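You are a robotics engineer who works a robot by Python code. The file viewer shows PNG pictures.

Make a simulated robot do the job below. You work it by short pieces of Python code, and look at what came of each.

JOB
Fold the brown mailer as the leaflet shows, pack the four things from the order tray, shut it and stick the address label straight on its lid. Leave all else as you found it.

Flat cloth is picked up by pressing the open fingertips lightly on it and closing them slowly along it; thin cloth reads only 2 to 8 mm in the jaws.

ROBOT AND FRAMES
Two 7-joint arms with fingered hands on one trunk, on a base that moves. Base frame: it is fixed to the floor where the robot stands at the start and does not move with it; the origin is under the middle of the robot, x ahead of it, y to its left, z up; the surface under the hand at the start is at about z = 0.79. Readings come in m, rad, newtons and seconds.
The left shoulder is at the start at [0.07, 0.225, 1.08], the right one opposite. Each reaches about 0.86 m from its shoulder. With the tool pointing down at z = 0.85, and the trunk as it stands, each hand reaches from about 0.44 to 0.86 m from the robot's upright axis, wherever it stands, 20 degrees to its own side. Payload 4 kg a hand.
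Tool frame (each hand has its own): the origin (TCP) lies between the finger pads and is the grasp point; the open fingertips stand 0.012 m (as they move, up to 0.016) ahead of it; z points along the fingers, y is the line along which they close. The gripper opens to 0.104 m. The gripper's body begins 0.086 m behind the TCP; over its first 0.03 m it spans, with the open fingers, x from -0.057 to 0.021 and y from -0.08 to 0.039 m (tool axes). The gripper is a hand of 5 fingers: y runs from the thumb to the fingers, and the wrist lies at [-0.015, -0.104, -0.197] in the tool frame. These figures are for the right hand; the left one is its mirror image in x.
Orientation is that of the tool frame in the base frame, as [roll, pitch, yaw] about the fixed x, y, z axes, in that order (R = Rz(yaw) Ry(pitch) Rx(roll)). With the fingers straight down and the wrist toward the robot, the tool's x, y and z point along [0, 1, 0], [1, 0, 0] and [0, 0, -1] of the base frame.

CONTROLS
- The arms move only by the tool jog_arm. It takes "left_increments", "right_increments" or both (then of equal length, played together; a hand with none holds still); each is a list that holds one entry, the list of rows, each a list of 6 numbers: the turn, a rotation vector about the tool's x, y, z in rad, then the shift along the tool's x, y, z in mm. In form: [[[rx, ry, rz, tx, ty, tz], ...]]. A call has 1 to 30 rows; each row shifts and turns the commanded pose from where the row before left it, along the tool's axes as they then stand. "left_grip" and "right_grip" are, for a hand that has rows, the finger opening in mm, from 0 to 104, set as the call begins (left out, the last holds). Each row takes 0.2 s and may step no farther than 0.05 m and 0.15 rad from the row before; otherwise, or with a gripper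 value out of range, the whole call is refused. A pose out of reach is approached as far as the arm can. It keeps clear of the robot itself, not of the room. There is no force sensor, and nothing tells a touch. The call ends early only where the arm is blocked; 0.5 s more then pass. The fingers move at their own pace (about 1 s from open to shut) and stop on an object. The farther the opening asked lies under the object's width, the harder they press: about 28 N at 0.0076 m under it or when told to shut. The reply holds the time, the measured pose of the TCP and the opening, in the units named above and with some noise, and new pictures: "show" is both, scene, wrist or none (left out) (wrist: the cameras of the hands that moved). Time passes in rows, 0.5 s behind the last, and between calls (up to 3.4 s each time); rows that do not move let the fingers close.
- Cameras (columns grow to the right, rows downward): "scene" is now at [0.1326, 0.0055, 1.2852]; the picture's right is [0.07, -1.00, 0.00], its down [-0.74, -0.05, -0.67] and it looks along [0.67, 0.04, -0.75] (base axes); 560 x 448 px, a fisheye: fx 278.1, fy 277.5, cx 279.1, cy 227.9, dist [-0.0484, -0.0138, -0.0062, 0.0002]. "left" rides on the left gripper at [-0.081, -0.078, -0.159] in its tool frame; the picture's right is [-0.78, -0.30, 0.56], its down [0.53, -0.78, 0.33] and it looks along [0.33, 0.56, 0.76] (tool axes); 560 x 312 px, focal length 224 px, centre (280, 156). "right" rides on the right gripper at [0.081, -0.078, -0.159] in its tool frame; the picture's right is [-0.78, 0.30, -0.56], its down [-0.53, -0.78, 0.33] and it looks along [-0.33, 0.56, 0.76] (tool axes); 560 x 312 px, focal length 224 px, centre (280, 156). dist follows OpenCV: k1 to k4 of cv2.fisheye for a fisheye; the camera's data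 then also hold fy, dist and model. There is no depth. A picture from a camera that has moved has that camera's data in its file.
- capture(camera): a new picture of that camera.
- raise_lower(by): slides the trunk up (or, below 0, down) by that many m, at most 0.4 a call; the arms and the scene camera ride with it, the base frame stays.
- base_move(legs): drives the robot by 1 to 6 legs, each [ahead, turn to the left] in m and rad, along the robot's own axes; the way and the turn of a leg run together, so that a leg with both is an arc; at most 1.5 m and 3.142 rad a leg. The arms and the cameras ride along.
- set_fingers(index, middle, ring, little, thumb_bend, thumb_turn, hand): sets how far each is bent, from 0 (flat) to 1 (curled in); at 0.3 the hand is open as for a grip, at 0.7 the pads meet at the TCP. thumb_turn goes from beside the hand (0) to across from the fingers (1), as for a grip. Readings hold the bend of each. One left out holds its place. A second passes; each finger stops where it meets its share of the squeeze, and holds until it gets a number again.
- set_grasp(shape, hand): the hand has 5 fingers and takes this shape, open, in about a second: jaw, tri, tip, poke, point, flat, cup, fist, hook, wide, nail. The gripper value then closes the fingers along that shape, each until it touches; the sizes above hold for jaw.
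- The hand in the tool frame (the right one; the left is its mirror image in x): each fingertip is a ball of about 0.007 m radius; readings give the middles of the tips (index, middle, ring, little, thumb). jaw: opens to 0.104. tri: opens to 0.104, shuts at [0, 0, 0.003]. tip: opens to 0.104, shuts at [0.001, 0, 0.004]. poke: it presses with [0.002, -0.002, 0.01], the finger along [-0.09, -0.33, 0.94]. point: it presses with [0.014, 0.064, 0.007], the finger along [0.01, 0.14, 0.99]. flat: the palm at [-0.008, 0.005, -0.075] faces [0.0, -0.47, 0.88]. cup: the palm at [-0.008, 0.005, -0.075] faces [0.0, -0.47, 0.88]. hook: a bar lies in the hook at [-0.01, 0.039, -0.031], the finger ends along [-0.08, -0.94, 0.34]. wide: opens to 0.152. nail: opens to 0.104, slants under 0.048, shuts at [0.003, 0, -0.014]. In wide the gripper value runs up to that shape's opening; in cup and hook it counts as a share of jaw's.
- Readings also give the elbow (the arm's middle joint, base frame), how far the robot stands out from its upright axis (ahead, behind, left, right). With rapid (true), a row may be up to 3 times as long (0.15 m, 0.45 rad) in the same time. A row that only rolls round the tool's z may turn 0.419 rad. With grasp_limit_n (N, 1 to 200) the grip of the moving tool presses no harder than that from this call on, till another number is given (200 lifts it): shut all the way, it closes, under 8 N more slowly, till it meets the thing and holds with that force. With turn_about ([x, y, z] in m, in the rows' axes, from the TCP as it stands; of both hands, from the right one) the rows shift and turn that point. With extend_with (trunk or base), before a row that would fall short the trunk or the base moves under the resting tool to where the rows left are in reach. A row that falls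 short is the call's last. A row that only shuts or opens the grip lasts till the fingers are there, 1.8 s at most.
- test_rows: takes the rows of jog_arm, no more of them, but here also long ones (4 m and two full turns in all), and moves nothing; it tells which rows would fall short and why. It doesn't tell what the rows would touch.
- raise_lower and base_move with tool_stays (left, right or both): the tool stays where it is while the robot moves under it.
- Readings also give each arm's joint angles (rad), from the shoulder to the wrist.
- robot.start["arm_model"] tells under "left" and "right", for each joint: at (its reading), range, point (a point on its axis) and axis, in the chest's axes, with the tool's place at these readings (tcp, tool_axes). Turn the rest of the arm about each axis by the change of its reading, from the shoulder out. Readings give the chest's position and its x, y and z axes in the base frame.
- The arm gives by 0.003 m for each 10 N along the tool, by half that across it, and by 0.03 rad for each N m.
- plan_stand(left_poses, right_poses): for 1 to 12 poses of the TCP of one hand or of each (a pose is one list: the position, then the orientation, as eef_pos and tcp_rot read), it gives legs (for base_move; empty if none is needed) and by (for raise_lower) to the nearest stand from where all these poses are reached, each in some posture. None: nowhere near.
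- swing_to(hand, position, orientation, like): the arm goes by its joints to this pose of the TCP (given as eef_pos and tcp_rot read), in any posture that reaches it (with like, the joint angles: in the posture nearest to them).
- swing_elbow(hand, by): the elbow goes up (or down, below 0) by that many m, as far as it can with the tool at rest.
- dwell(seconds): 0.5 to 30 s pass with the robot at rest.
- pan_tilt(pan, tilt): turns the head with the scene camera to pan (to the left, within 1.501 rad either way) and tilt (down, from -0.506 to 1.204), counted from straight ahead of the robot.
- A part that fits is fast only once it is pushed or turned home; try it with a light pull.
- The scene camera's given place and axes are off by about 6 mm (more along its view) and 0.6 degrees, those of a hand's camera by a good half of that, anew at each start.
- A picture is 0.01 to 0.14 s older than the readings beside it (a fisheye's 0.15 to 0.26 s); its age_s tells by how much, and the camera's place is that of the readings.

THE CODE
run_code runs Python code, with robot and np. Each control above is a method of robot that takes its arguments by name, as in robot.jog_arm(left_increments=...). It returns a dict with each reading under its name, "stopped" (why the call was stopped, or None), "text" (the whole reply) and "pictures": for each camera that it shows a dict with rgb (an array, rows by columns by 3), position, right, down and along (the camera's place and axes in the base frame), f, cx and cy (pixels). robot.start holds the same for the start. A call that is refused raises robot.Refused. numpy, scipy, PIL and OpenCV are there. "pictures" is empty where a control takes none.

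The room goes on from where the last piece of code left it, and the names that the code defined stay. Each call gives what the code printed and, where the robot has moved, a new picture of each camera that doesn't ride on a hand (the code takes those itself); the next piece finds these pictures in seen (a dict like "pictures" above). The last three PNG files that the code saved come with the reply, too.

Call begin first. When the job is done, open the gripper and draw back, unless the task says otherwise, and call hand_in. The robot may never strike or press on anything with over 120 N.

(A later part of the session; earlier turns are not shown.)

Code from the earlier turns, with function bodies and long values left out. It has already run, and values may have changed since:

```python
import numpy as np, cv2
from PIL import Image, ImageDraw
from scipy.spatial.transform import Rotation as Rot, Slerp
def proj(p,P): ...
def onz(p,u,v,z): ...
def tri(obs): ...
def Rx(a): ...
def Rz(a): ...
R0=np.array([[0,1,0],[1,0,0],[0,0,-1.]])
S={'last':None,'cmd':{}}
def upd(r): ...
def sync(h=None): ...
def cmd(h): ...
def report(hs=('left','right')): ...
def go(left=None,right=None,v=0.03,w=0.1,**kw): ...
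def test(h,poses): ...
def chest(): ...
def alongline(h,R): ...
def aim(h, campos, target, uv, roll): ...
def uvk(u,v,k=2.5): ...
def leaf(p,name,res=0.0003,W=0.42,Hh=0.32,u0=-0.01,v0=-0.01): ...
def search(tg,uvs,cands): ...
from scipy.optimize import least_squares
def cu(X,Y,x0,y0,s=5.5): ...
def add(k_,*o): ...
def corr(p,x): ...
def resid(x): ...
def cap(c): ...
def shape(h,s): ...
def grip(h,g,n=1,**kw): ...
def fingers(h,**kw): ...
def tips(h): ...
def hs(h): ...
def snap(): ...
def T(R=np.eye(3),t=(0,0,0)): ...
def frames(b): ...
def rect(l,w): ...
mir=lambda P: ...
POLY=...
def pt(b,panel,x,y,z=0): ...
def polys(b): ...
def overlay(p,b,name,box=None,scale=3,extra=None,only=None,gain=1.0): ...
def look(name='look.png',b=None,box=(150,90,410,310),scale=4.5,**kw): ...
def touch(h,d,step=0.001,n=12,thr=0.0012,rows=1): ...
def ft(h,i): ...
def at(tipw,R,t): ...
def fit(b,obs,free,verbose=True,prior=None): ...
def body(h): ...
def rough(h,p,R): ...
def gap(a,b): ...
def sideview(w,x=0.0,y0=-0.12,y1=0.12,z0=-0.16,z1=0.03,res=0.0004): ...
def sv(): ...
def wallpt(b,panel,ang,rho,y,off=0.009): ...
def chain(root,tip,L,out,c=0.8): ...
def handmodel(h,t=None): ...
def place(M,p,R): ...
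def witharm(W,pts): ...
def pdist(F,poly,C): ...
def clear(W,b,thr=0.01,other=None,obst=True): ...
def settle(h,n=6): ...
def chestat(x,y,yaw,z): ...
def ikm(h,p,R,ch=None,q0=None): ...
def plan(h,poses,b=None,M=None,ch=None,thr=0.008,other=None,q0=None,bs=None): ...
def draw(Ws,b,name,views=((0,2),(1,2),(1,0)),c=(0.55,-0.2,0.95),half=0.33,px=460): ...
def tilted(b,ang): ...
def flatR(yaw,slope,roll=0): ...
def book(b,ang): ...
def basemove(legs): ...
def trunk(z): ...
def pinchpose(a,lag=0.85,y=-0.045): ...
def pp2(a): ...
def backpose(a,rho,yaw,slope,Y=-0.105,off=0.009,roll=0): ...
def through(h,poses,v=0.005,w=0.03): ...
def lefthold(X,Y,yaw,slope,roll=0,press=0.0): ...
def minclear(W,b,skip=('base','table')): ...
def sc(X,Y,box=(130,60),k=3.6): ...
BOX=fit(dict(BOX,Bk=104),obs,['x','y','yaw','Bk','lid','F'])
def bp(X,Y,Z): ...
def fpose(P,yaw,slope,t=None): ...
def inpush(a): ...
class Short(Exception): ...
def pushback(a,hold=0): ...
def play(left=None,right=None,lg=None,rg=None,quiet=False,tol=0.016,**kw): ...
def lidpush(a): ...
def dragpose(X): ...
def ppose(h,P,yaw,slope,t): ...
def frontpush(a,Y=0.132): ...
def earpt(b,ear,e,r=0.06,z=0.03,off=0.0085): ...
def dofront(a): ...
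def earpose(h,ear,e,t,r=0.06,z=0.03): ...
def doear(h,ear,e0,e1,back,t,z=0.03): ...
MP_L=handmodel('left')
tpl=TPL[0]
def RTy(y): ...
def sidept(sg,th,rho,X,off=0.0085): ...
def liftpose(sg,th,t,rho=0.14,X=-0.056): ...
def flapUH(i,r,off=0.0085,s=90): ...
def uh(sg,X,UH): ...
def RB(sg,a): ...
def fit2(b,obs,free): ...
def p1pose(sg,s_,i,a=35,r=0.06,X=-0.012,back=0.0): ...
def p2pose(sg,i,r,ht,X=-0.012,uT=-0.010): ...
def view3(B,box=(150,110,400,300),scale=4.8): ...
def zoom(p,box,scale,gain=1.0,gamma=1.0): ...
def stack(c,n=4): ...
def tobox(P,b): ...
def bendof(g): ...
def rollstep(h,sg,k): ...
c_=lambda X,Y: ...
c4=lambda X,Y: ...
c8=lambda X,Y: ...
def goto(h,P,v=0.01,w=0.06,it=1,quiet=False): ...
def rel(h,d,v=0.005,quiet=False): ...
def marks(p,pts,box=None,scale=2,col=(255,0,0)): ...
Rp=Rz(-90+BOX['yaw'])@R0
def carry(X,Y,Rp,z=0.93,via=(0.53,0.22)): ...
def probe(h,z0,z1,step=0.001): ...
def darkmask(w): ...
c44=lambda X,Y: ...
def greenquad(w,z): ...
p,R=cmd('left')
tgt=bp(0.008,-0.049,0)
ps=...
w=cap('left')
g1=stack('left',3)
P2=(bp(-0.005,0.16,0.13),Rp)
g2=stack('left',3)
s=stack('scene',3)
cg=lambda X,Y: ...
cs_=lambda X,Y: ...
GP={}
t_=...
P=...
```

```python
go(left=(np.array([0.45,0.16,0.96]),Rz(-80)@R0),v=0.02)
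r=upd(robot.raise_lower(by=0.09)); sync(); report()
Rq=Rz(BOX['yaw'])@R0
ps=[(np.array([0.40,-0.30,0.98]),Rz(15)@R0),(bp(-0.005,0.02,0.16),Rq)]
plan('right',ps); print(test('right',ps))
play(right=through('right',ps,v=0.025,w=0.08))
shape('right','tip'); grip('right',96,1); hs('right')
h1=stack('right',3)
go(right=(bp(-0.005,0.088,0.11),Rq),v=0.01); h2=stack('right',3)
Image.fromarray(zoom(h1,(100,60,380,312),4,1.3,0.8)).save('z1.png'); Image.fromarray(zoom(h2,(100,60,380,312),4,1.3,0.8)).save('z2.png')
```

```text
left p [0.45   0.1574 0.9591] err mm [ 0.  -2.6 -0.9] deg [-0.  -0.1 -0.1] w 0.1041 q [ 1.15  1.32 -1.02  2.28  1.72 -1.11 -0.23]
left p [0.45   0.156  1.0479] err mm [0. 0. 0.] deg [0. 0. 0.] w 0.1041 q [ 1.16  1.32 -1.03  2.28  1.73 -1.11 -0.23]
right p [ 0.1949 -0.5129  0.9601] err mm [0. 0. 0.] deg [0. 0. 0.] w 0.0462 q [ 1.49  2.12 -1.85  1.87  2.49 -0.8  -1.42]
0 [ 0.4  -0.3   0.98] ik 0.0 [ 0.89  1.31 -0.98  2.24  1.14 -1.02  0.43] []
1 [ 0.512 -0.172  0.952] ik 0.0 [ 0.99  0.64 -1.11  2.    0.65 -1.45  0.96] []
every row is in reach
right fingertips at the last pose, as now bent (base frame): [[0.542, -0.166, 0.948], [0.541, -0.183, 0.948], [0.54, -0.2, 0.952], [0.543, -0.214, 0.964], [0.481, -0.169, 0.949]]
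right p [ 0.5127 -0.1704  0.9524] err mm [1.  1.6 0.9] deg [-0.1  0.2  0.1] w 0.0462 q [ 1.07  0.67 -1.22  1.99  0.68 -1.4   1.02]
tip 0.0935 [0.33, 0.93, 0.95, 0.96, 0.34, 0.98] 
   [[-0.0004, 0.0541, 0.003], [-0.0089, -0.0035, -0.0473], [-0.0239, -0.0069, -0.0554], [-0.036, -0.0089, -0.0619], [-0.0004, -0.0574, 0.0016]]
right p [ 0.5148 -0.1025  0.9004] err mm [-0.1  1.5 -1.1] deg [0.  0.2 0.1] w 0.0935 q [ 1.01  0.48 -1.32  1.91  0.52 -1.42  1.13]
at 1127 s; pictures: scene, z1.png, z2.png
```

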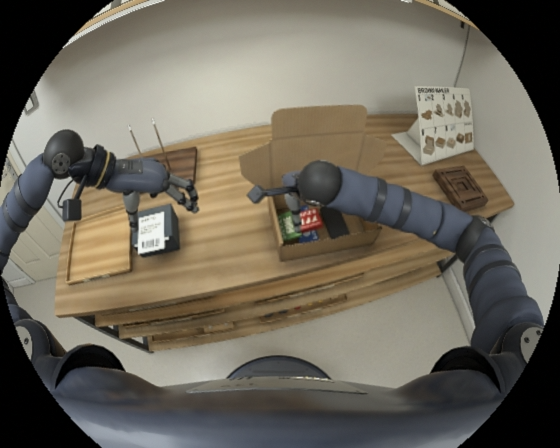

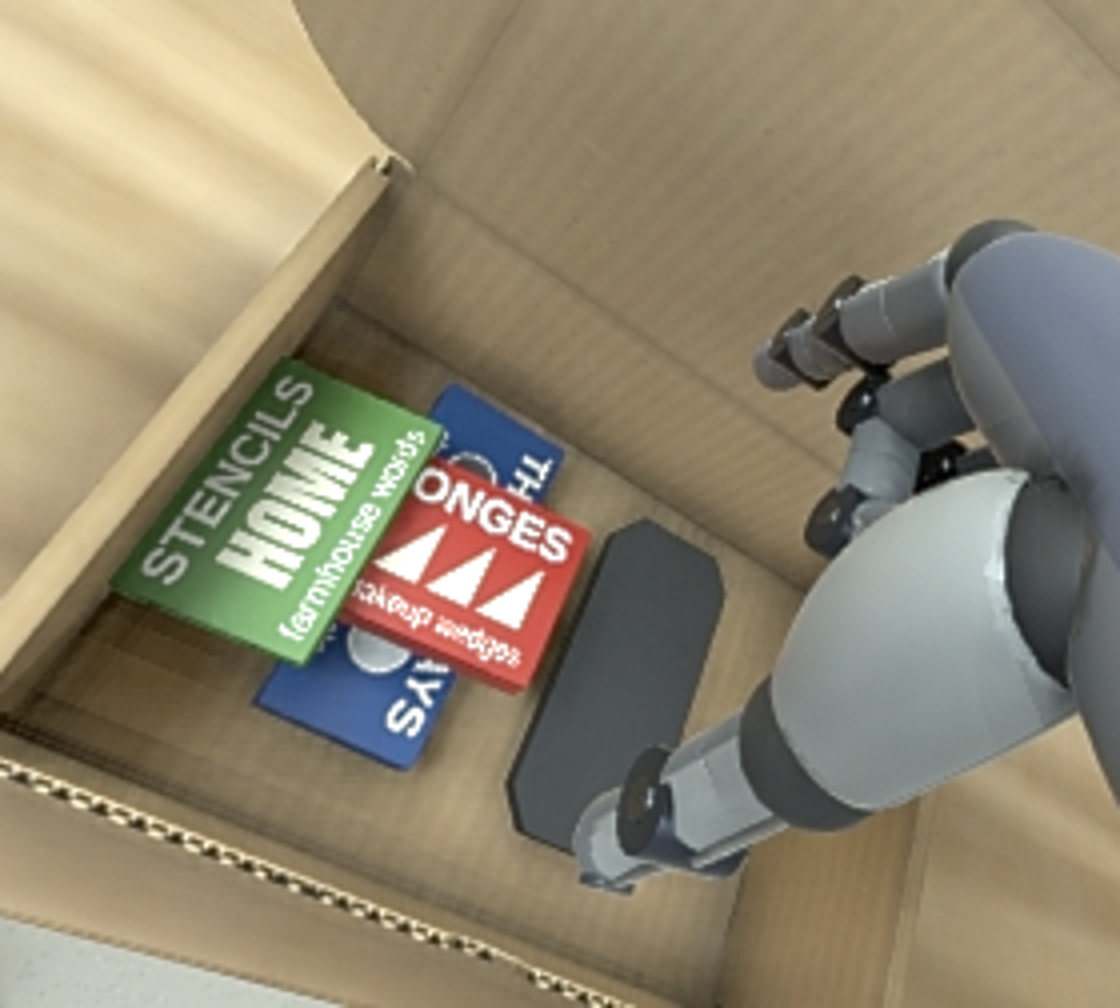

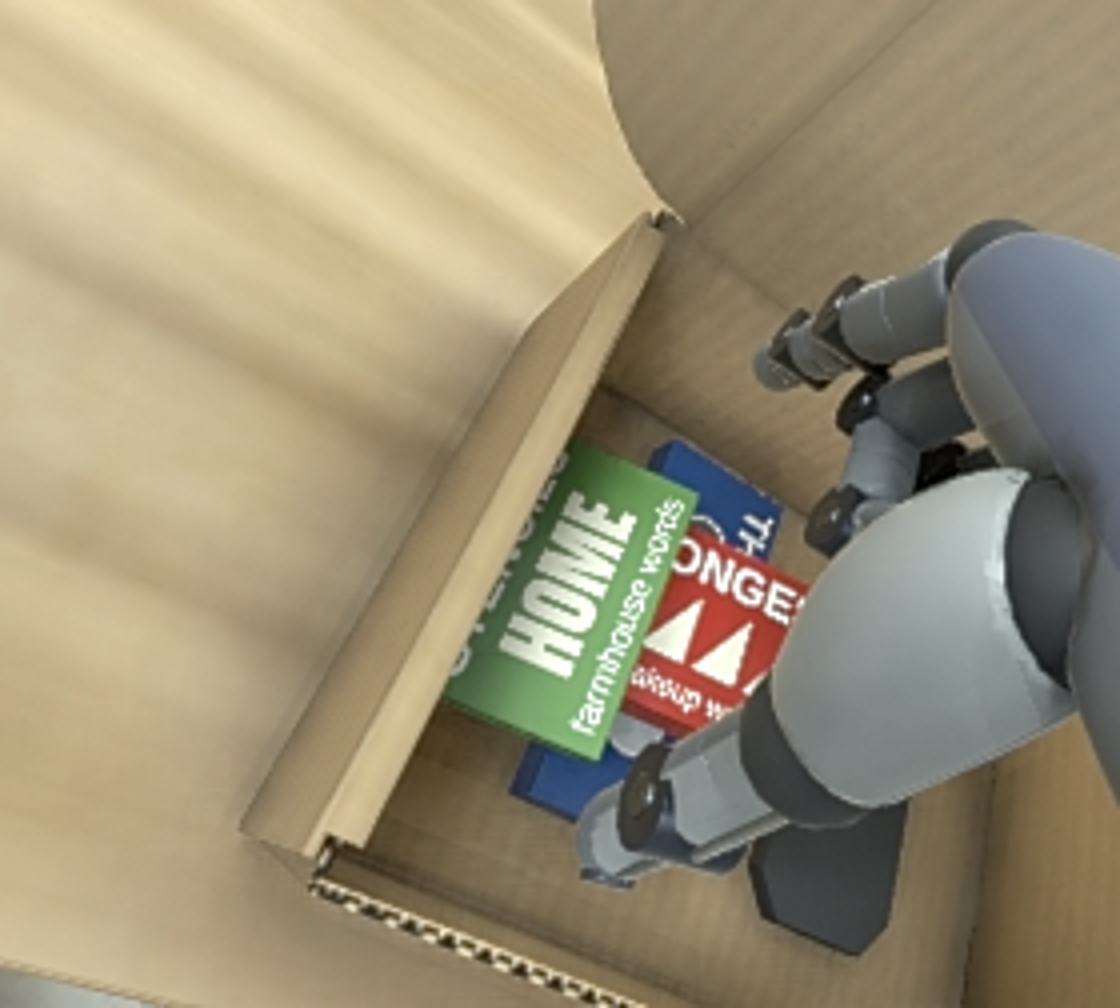

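```python
ch=lambda X,Y: cu(X,Y,100,60,4)
O={'RN':[(h1,*ch(301,654)),(h2,*ch(601,746)),(s,*cs_(393,578)),(g1,*cg(578,503))],'RF':[(h1,*ch(444,424)),(h2,*ch(698,493)),(s,*cs_(328,378)),(g1,*cg(350,625))],'LN':[(h1,*ch(110,579)),(s,*cs_(232,640))],'LF':[(h1,*ch(281,358))]}
LOC={'RN':(-0.039,-0.0265),'RF':(0.039,-0.0265),'LN':(-0.039,0.0265),'LF':(0.039,0.0265)}
def resg(x):
    R=Rot.from_rotvec(x[3:]).as_matrix(); out=[]
    for k,os_ in O.items():
        for p,u,v in os_: out+=list((proj(p,x[:3]+R@np.r_[LOC[k],0])[0]-[u,v])*(1 if p is h1 or p is h2 else 0.4))
    return out
sol=least_squares(resg,np.r_[bp(0,0.092,0.035),-0.4,0,0]); print(np.round(sol.fun,1)); Gc=sol.x[:3]; GR=Rot.from_rotvec(sol.x[3:]).as_matrix()
print(Gc,tobox(Gc,BOX),np.degrees(sol.x[3:])); print({k:np.round(tobox(Gc+GR@np.r_[v,0],BOX),4) for k,v in LOC.items()})
for k,o in dict(wallN=[(h2,*ch(366,850)),(g1,*cg(803,600))],wallF=[(h1,*ch(390,178)),(h2,*ch(666,236))],red=[(h1,*ch(588,527)),(s,*cs_(527,360)),(g1,*cg(305,460))],red2=[(h1,*ch(526,678)),(s,*cs_(577,490)),(g1,*cg(440,371))]).items():
    t_=tri(o); print(k,np.round(tobox(t_[0],BOX),4),np.round(t_[1],4))
```

```text
[ 0.2  0.5 -0.   0.5 -0.2 -0.2 -0.8  0.3 -0.5  0.5 -0.2 -0.7 -0.2 -0.1 -0.2  0.5 -0.1 -0.2 -1.1  0.1  0.6  0.2]
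[ 0.5191 -0.0967  0.8326] [-0.0011  0.0955  0.0411] [-19.5454   3.2239  -3.0195]
{'RN': array([-0.04  ,  0.0711,  0.0518]), 'RF': array([0.0379, 0.07  , 0.0482]), 'LN': array([-0.0401,  0.121 ,  0.034 ]), 'LF': array([0.0378, 0.1199, 0.0304])}
wallN [-0.0796  0.1273  0.1054] [0.0003 0.0003]
wallF [0.0791 0.123  0.0849] [0.0003 0.0003]
red [0.0343 0.0094 0.0463] [0.0019 0.0018 0.0002]
red2 [-0.0207  0.0106  0.05  ] [0.0019 0.001  0.0023]
at 1127 s; pictures: none, as the robot has not moved
```

```python
Rk=Rz(-3.0)@Rx(5)@R0; pc=Gc+GR@np.array([0,-0.003,-0.0033]); PG=at(pc,Rk,np.array([-0.0004,-0.001,0.0028])); print(pc,PG[0])
plan('right',[(PG[0]+[0,0,0.03],Rk),PG],thr=0.008)
goto('right',(PG[0]+[0,-0.002,0.025],Rk),v=0.008); goto('right',PG,v=0.004,it=2)
print(np.round([tobox(t_,BOX) for t_ in tips('right')[[0,4]]],4), tobox(pc,BOX))
w=stack('right',2); Image.fromarray(zoom(w,(160,90,380,312),4.5,1.3,0.8)).save('w.png')
Image.fromarray(zoom(cap('scene'),(255,170,380,270),8)).save('look.png')
```

```text
[ 0.5188 -0.1006  0.8305] [ 0.5198 -0.1005  0.8333]
0 [ 0.52  -0.101  0.863] ik 0.0 [ 0.93  0.51 -1.32  1.84  0.48 -1.26  1.15] []
1 [ 0.52  -0.101  0.833] ik 0.0 [ 0.88  0.5  -1.34  1.79  0.43 -1.19  1.16] []
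right at [ 0.5197 -0.1012  0.8593] miss mm [-0.1  1.3  1. ]
right at [ 0.5202 -0.1006  0.8325] miss mm [ 0.4 -0.1 -0.8]
[[ 0.0543  0.0913  0.0382]
 [-0.0552  0.0922  0.0376]] [-0.0013  0.0916  0.039 ]
at 1132 s; pictures: scene, w.png, look.png
```

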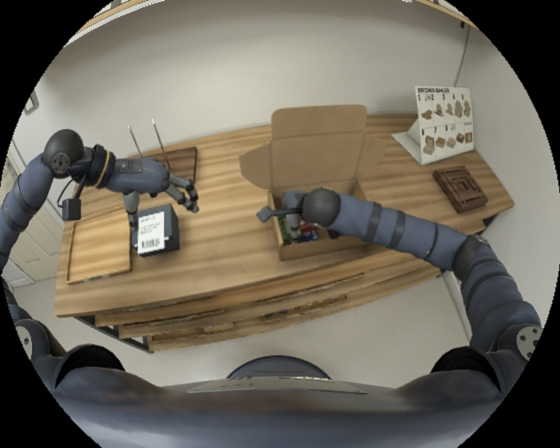

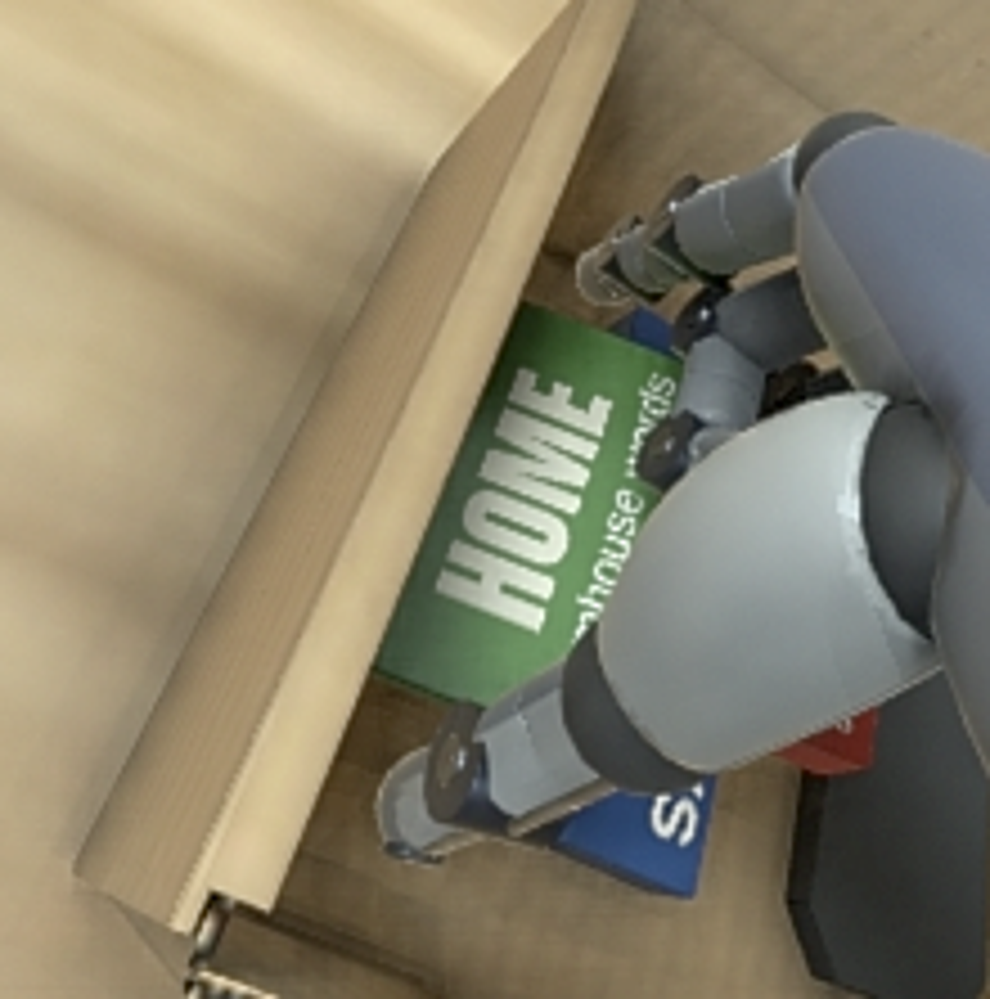

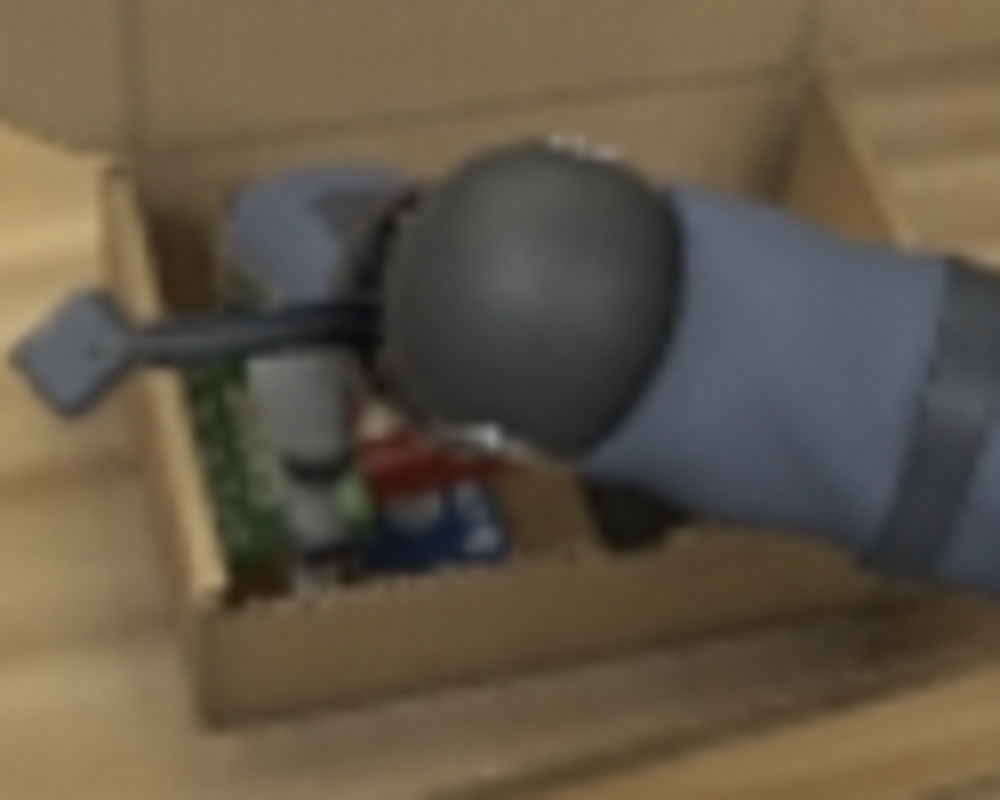

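```python
grip('right',0,1,grasp_limit_n=8); upd(robot.dwell(seconds=0.7)); hs('right')
a_=zoom(cap('right'),(160,90,380,312),2.7,1.3,0.8)
if S['last']['right_gripper_width']>0.06:
    rel('right',[0,-0.006,0.012],v=0.002); rel('right',[0,-0.012,0.006],v=0.003); hs('right')
b_=zoom(cap('right'),(160,90,380,312),2.7,1.3,0.8); Image.fromarray(np.hstack([a_,b_])).save('w.png')
Image.fromarray(zoom(cap('scene'),(255,170,380,270),8)).save('look.png')
```

```text
tip 0.0787 [0.42, 1.0, 1.0, 1.0, 0.38, 0.99] 
   [[-0.0001, 0.0429, 0.0038], [-0.0089, -0.0034, -0.0586], [-0.0257, -0.0058, -0.0654], [-0.0358, -0.0058, -0.0694], [0.0005, -0.0473, 0.0041]]
right p [ 0.5204 -0.1059  0.8453] err mm [-0.2  1.4  0. ] deg [-0.3 -0.2  0.1] w 0.0814 q [ 0.91  0.52 -1.35  1.82  0.45 -1.2   1.16]
right p [ 0.5196 -0.1192  0.8508] err mm [-1.   0.1 -0.5] deg [-0.1 -0.3  0.1] w 0.0784 q [ 0.92  0.55 -1.34  1.83  0.47 -1.2   1.14]
tip 0.0784 [0.41, 1.0, 1.0, 1.0, 0.4, 0.99] 
   [[-0.0003, 0.0432, 0.0053], [-0.0089, -0.0021, -0.0588], [-0.0259, -0.0041, -0.0667], [-0.0377, -0.0053, -0.0714], [0.0006, -0.0458, 0.0028]]
at 1137 s; pictures: scene, w.png, look.png
```

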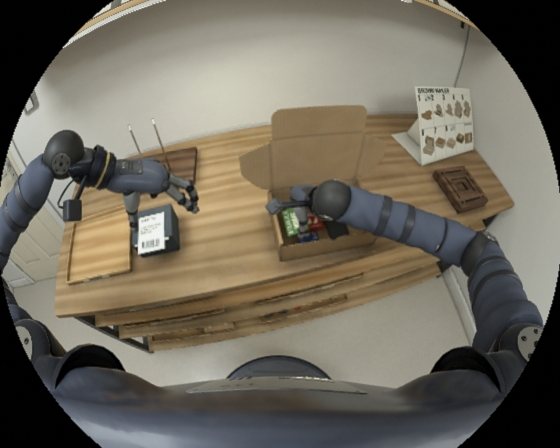

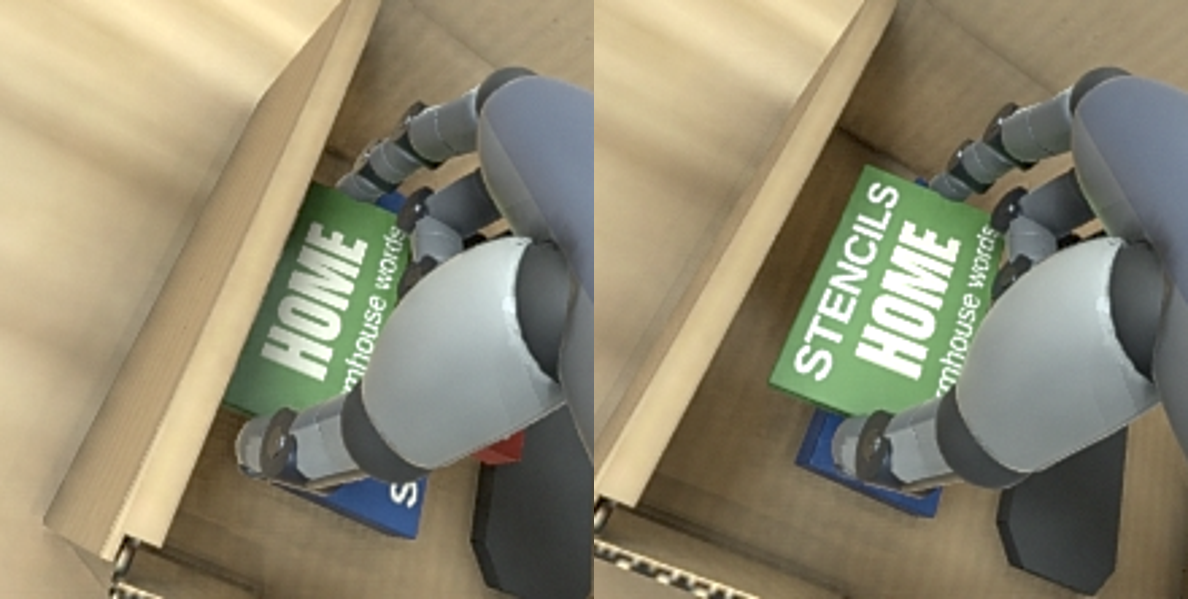

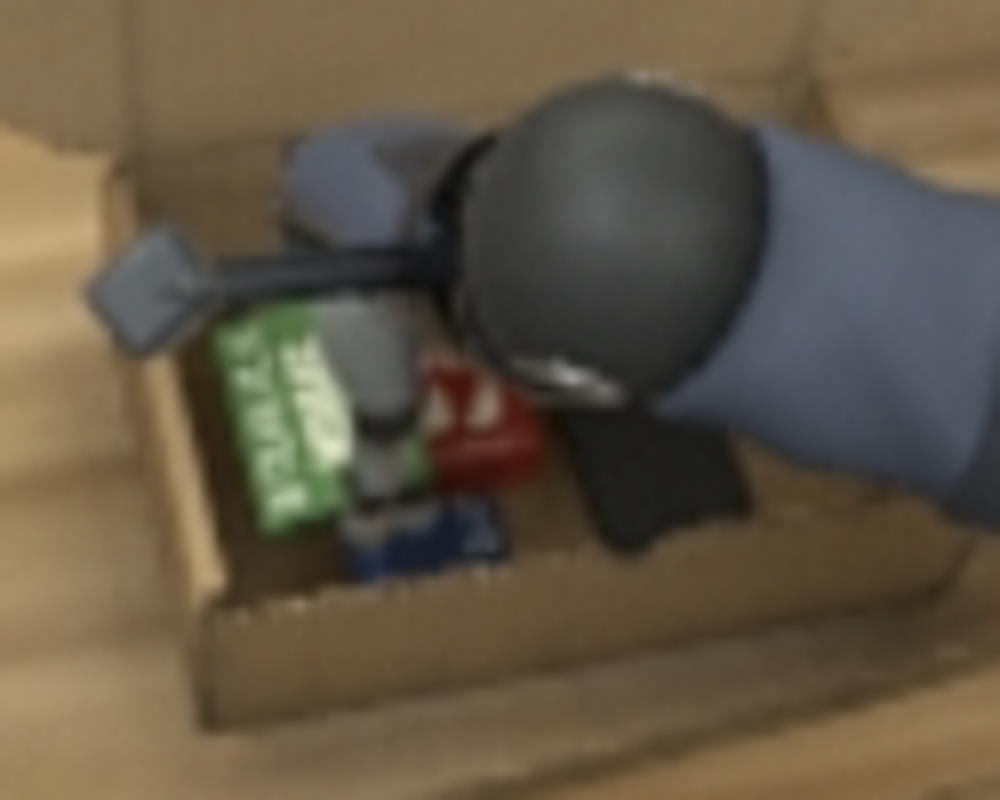

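```python
Rk2=Rz(BOX['yaw'])@Rx(12)@R0
A=(bp(0.0,-0.041,0.058),Rk2); Bp=(bp(0.0,-0.041,0.03),Rk2)
plan('right',[A,Bp,(bp(0.0,-0.041,0.019),Rk2)],thr=0.008)
play(right=through('right',[A],v=0.006,w=0.02)); print(S['last']['right_gripper_width'])
goto('right',Bp,v=0.004)
zt=probe('right',0.817,0.809); print(np.round([tobox(t_,BOX) for t_ in tips('right')[[0,4]]],4))
rel('right',[0,0,0.002],quiet=True)
a_=zoom(cap('right'),(160,90,380,312),2.7,1.3,0.8)
grip('right',94,1); rel('right',[0,0.004,0.04],v=0.006,quiet=True); 
b_=zoom(cap('right'),(160,90,380,312),2.7,1.3,0.8); Image.fromarray(np.hstack([a_,b_])).save('w.png')
rel('right',[-0.01,0,0.08],v=0.012,quiet=True); go(right=(np.array([0.42,-0.36,0.97]),Rz(25)@R0),v=0.02)
s=stack('scene',3); Image.fromarray(zoom(s,(255,165,400,275),8)).save('look.png')
```

```text
0 [ 0.514 -0.233  0.85 ] ik 0.0 [ 0.9   0.86 -1.27  1.8   0.75 -0.85  0.92] []
1 [ 0.514 -0.233  0.822] ik 0.0 [ 0.86  0.84 -1.29  1.74  0.71 -0.79  0.93] []
2 [ 0.514 -0.233  0.81 ] ik 0.0 [ 0.84  0.83 -1.29  1.72  0.69 -0.77  0.93] [(7.8, 'indextip', 'table')]
right p [ 0.5125 -0.2312  0.8491] err mm [-1.3  1.9 -0.4] deg [ 0.1  0.  -0.1] w 0.0807 q [ 0.9   0.86 -1.27  1.81  0.75 -0.86  0.93]
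0.0807
right at [ 0.5132 -0.2338  0.8222] miss mm [-0.6 -0.7  0.7]
[(np.float64(0.8168), np.float64(1.2)), (np.float64(0.816), np.float64(1.4)), (np.float64(0.813), np.float64(-0.6)), (np.float64(0.8129), np.float64(0.3)), (np.float64(0.8128), np.float64(1.2)), (np.float64(0.8137), np.float64(3.1))]
[[ 0.044  -0.0402  0.0171]
 [-0.0455 -0.04    0.0188]]
right p [ 0.4194 -0.3604  0.9714] err mm [-0.6 -0.4  1.4] deg [ 0.1 -0.1 -0.1] w 0.0953 q [ 1.05  1.35 -1.17  1.98  1.48 -0.87 -0.09]
at 1155 s; pictures: scene, w.png, look.png
```

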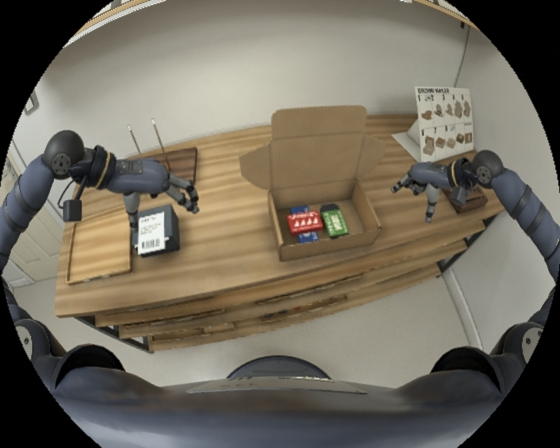

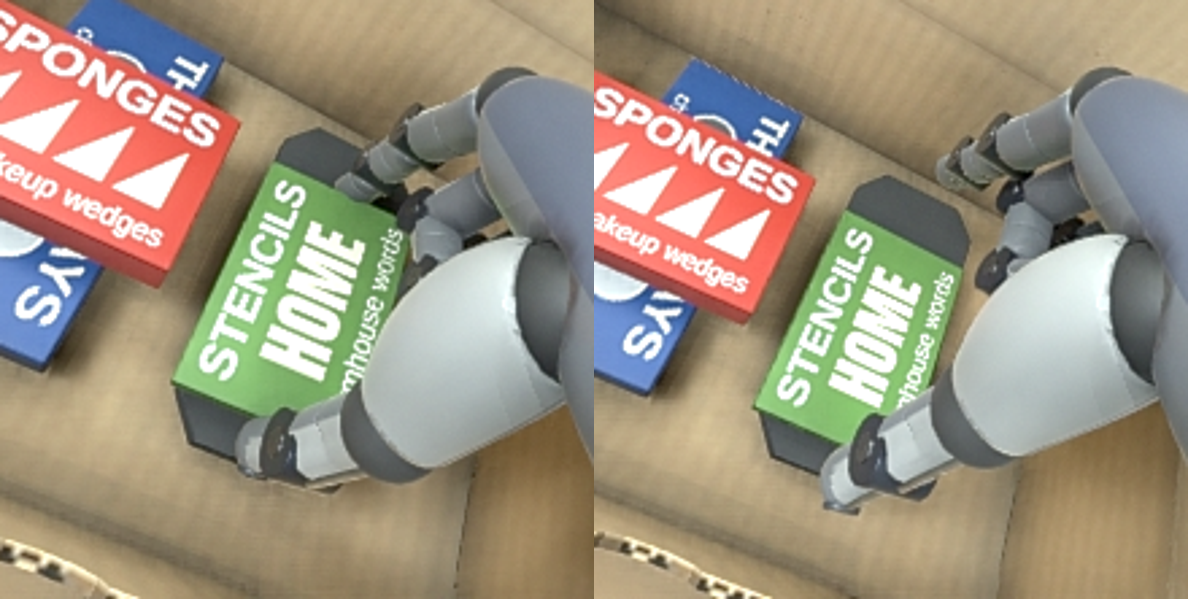

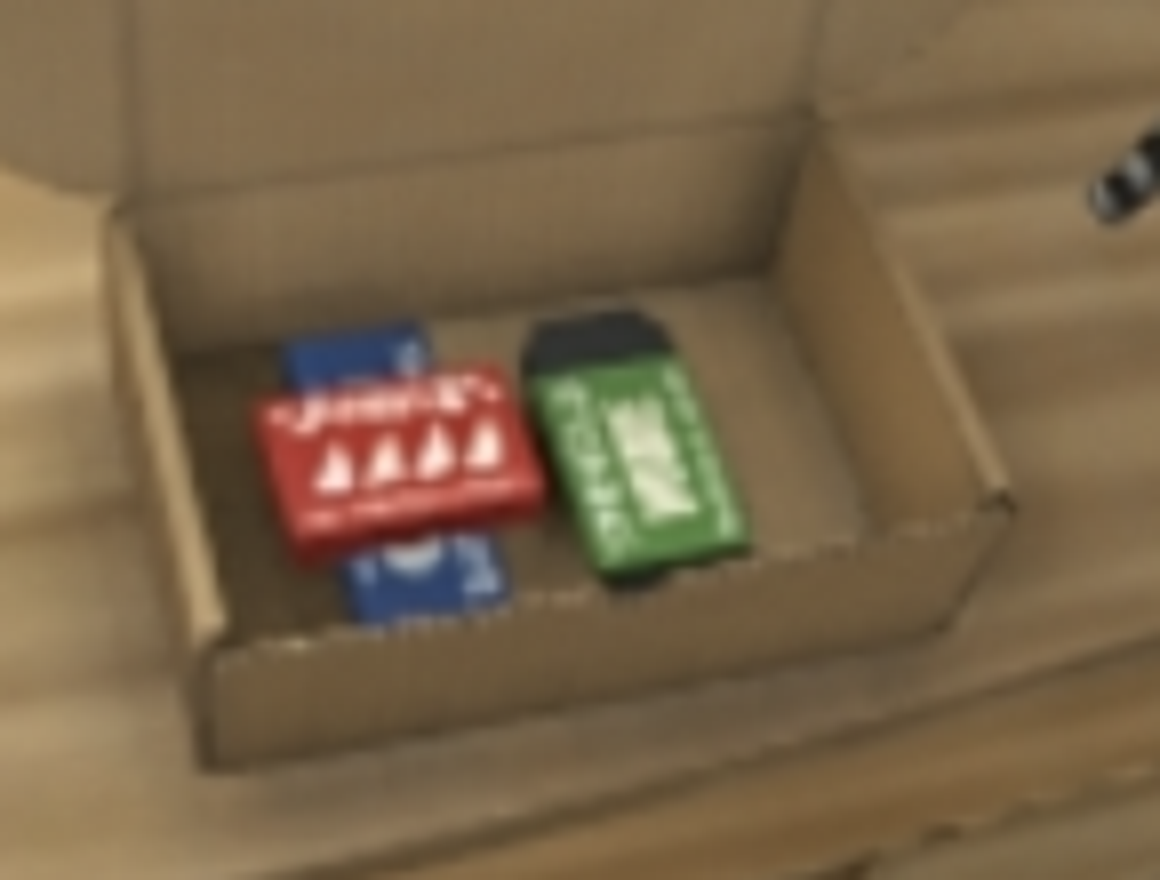

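```python
print(S['last']['left_elbow'],S['last']['right_elbow'],S['last']['stands out'])
x_,y_,h_=S['last']['robot x, y, heading']
basemove([[0,-h_],[-0.26,0]]); x_,y_,h_=S['last']['robot x, y, heading']
L=(y_+0.172)/np.sin(1.0)
basemove([[0,-1.0-h_],[L,0],[0,0.955]]); x_,y_,h_=S['last']['robot x, y, heading']; report()
s=cap('scene'); overlay(s,BOX,'look.png',(150,70,410,290),4.5)
```

```text
[0.3134, 0.5372, 1.1929] [0.0347, -0.5102, 1.1878] [0.546, 0.27, 0.613, 0.613]
base None [-0.2295, 0.0566, -0.007] [-0.2348, 0.0562, 1.2261]
base None [-0.0843, -0.1706, -0.056] [-0.0881, -0.1722, 1.2247]
left p [0.3136 0.0115 1.0497] err mm [0. 0. 0.] deg [0. 0. 0.] w 0.1041 q [ 1.15  1.32 -1.03  2.28  1.72 -1.1  -0.23]
right p [ 0.3839 -0.5001  0.9696] err mm [0. 0. 0.] deg [0. 0. 0.] w 0.0953 q [ 1.05  1.35 -1.17  1.98  1.48 -0.87 -0.09]
at 1165 s; pictures: scene, look.png
```

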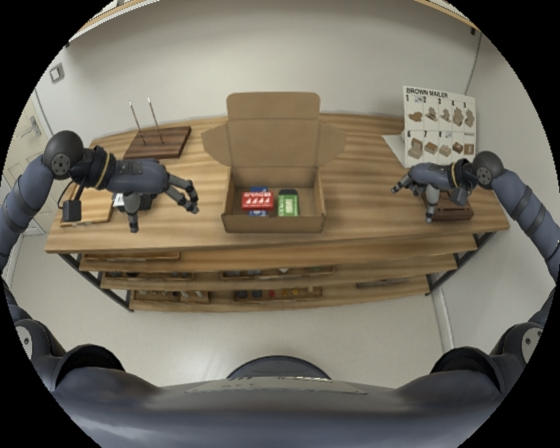

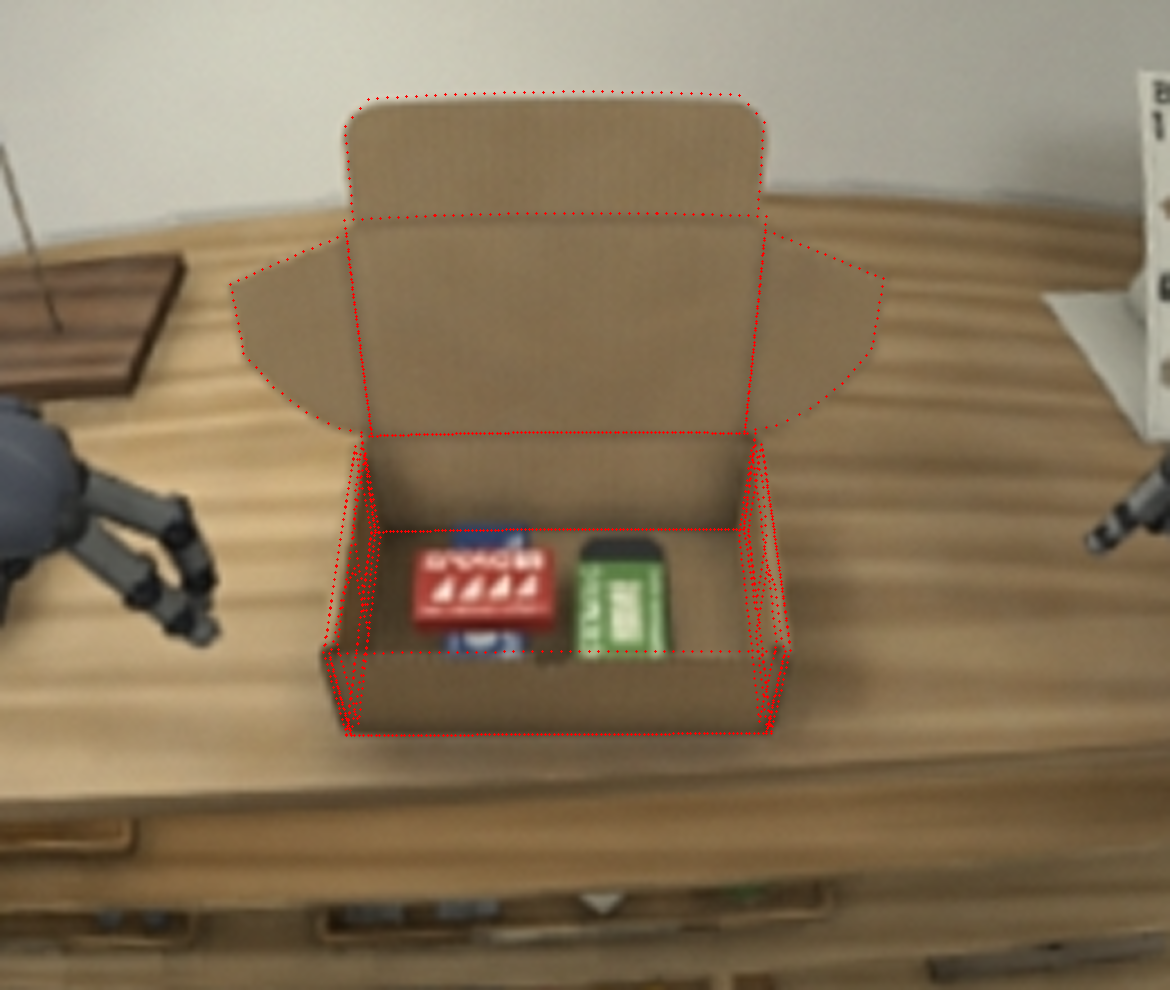

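```python
basemove([[0.105,0]]); report()
PL=aim('left',(0.42,0.08,1.08),bp(0.07,0.08,0.17),(400,130),-75); PR=aim('right',(0.41,-0.45,1.08),bp(0.07,-0.08,0.17),(160,130),75)
for ro in (-30,0,30,60):
    P=aim('left',(0.42,0.08,1.08),bp(0.07,0.08,0.17),(400,130),ro); print(ro,np.round(P[0],3),np.round(P[1][:,2],2),np.round(P[1][:,1],2)); plan('left',[P])
```

```text
base None [0.0226, -0.175, -0.055] [0.022, -0.1764, 1.226]
left p [0.4225 0.0068 1.049 ] err mm [0. 0. 0.] deg [0. 0. 0.] w 0.1041 q [ 1.15  1.32 -1.03  2.28  1.72 -1.1  -0.23]
right p [ 0.4931 -0.5053  0.9694] err mm [0. 0. 0.] deg [0. 0. 0.] w 0.0953 q [ 1.05  1.35 -1.17  1.98  1.48 -0.87 -0.09]
-30 [0.522 0.021 0.924] [ 0.19 -0.77 -0.61] [0.98 0.19 0.07]
0 [0.522 0.021 0.924] ik 0.0 [ 0.09  1.23 -0.58  2.07  0.54 -0.26  1.61] []
0 [0.562 0.039 0.954] [ 0.28 -0.61 -0.74] [ 0.9  -0.1   0.43]
0 [0.562 0.039 0.954] ik 0.0 [ 0.19  1.2  -0.54  1.97  1.06 -0.19  0.63] []
30 [0.591 0.037 0.998] [ 0.45 -0.45 -0.78] [ 0.64 -0.44  0.63]
0 [0.591 0.037 0.998] ik 0.0 [ 0.65  1.29 -0.96  1.94  1.84 -0.07 -0.5 ] []
60 [0.601 0.017 1.046] [ 0.63 -0.33 -0.7 ] [ 0.29 -0.74  0.61]
0 [0.601 0.017 1.046] ik 0.0 [ 0.74  1.26 -0.93  1.97  2.02 -0.19 -1.12] []
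at 1167 s; pictures: scene
```

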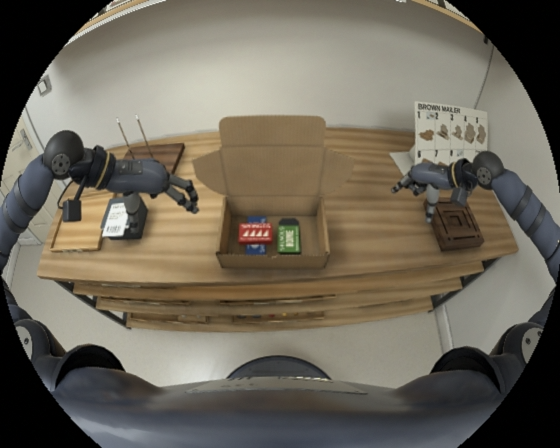

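```python
P=ppose('left',bp(0.03,0.24,0.19),0,15,tpl); print(np.round(P[0],3)); plan('left',[P],M=MP_L,thr=0.03); print(test('left',[P]))
go(left=P,v=0.02,w=0.08)
shape('left','point'); fingers('left',index=0.05); settle('left'); hs('left'); tpl=np.array(S['last']['left_fingertips'][0]); MP_L=handmodel('left')
wl=stack('left',3); s=stack('scene',3)
overlay(wl,BOX,'w.png',(0,0,400,312),3); overlay(s,BOX,'look.png',(180,100,370,280),6)
```

```text
[0.572 0.13  0.943]
0 [0.572 0.13  0.943] ik 0.0 [ 1.03  1.01 -1.06  1.18  2.17 -1.44 -1.55] []
every row is in reach
left fingertips at the last pose, as now bent (base frame): [[0.559, 0.072, 0.953], [0.577, 0.071, 0.952], [0.596, 0.148, 0.996], [0.607, 0.15, 1.001], [0.573, 0.188, 0.927]]
left p [0.5711 0.1313 0.9434] err mm [-0.9  1.4  0.8] deg [-0.2 -0.2 -0. ] w 0.1041 q [ 1.    1.   -0.99  1.18  2.14 -1.46 -1.54]
fingers 0.0234 [0.36, 1.0, 1.0, 0.99, 0.97, 0.87] 
   [[-0.0068, 0.0482, 0.0062], [0.0085, -0.0075, -0.0579], [0.0245, -0.0102, -0.0628], [0.0369, -0.0107, -0.0663], [-0.0188, 0.0301, -0.0256]]
at 1174 s; pictures: scene, w.png, look.png
```

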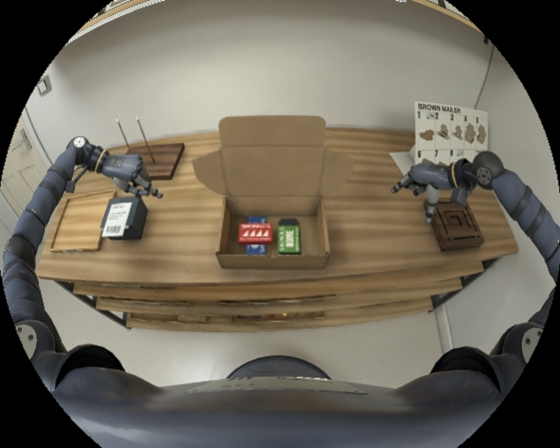

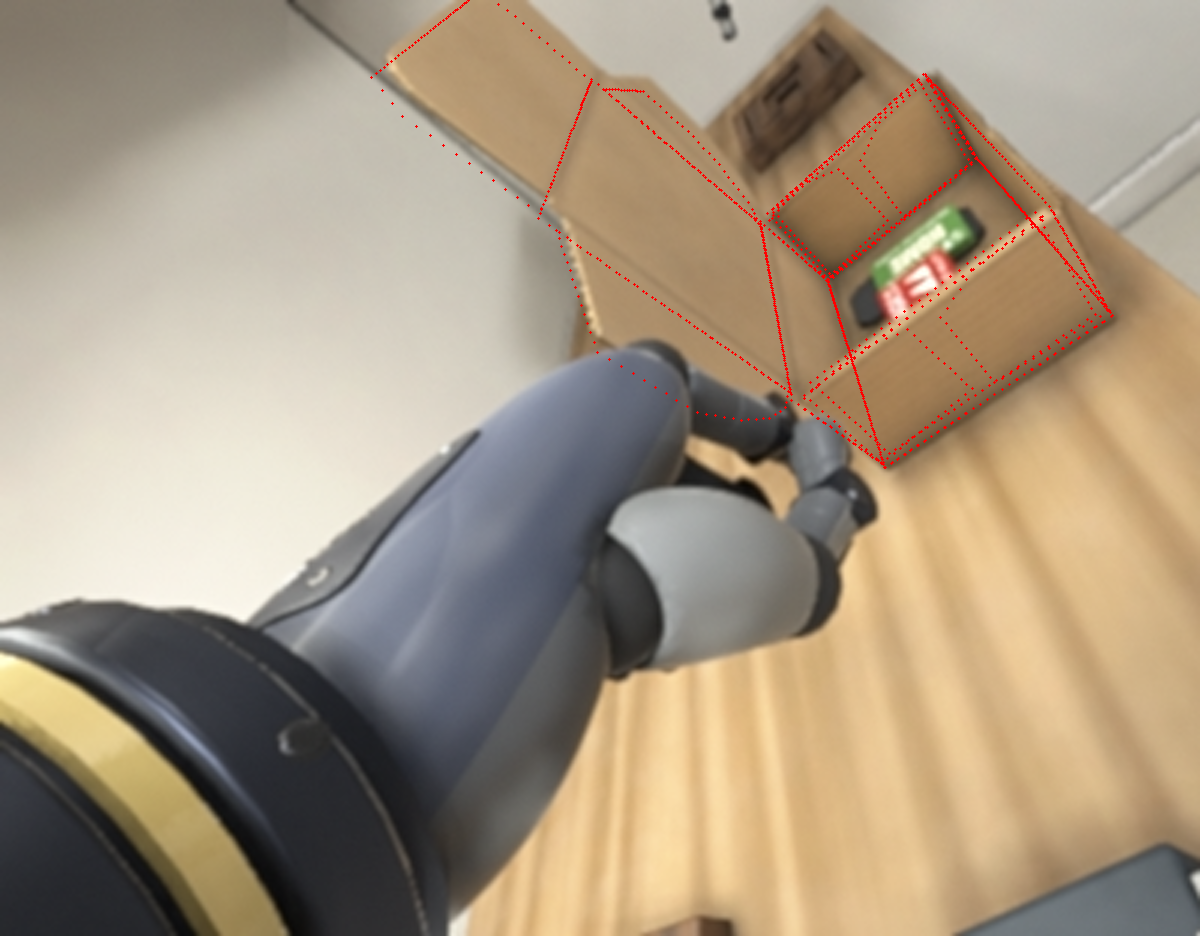

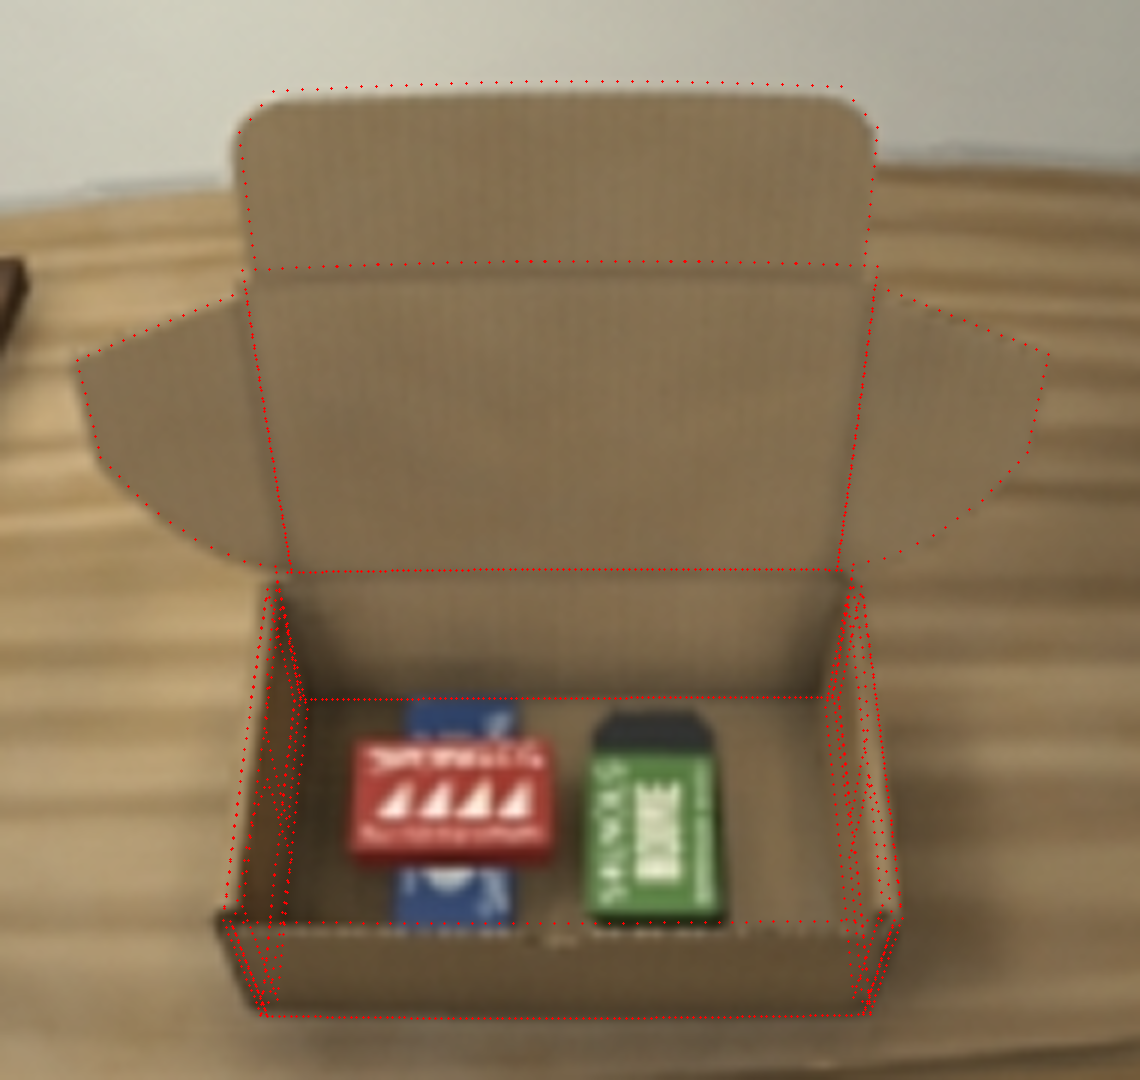

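```python
shape('left','jaw'); shape('left','point'); upd(robot.dwell(seconds=1)); fingers('left',index=0.05); settle('left'); hs('left'); tpl=np.array(S['last']['left_fingertips'][0]); MP_L=handmodel('left')
print({k:np.round(POLY[k],4).tolist() for k in ('dL','tuck','lid')})
c3=lambda X,Y: cu(X,Y,0,0,3); c6=lambda X,Y: cu(X,Y,180,100,6)
tipd=max(POLY['dL'],key=lambda q:q[0]+abs(q[1])*0.01); print(tipd)
```

```text
fingers 0.0461 [0.05, 1.0, 1.0, 1.0, 0.99, 0.87] 
   [[-0.0116, 0.0914, -0.0189], [0.0088, -0.0074, -0.0582], [0.0251, -0.0096, -0.0628], [0.0368, -0.0098, -0.0662], [-0.0184, 0.0312, -0.027]]
{'dL': [[0.0, -0.002], [0.02, -0.007], [0.04, -0.021], [0.058, -0.042], [0.073, -0.069], [0.073, -0.12], [0.0, -0.149]], 'tuck': [[0.0, -0.113], [0.06, -0.112], [0.076, -0.098], [0.076, 0.098], [0.06, 0.112], [0.0, 0.113]], 'lid': [[0.0, -0.118], [0.158, -0.118], [0.158, 0.118], [0.0, 0.118]]}
(0.073, -0.12)
at 1182 s; pictures: scene
```

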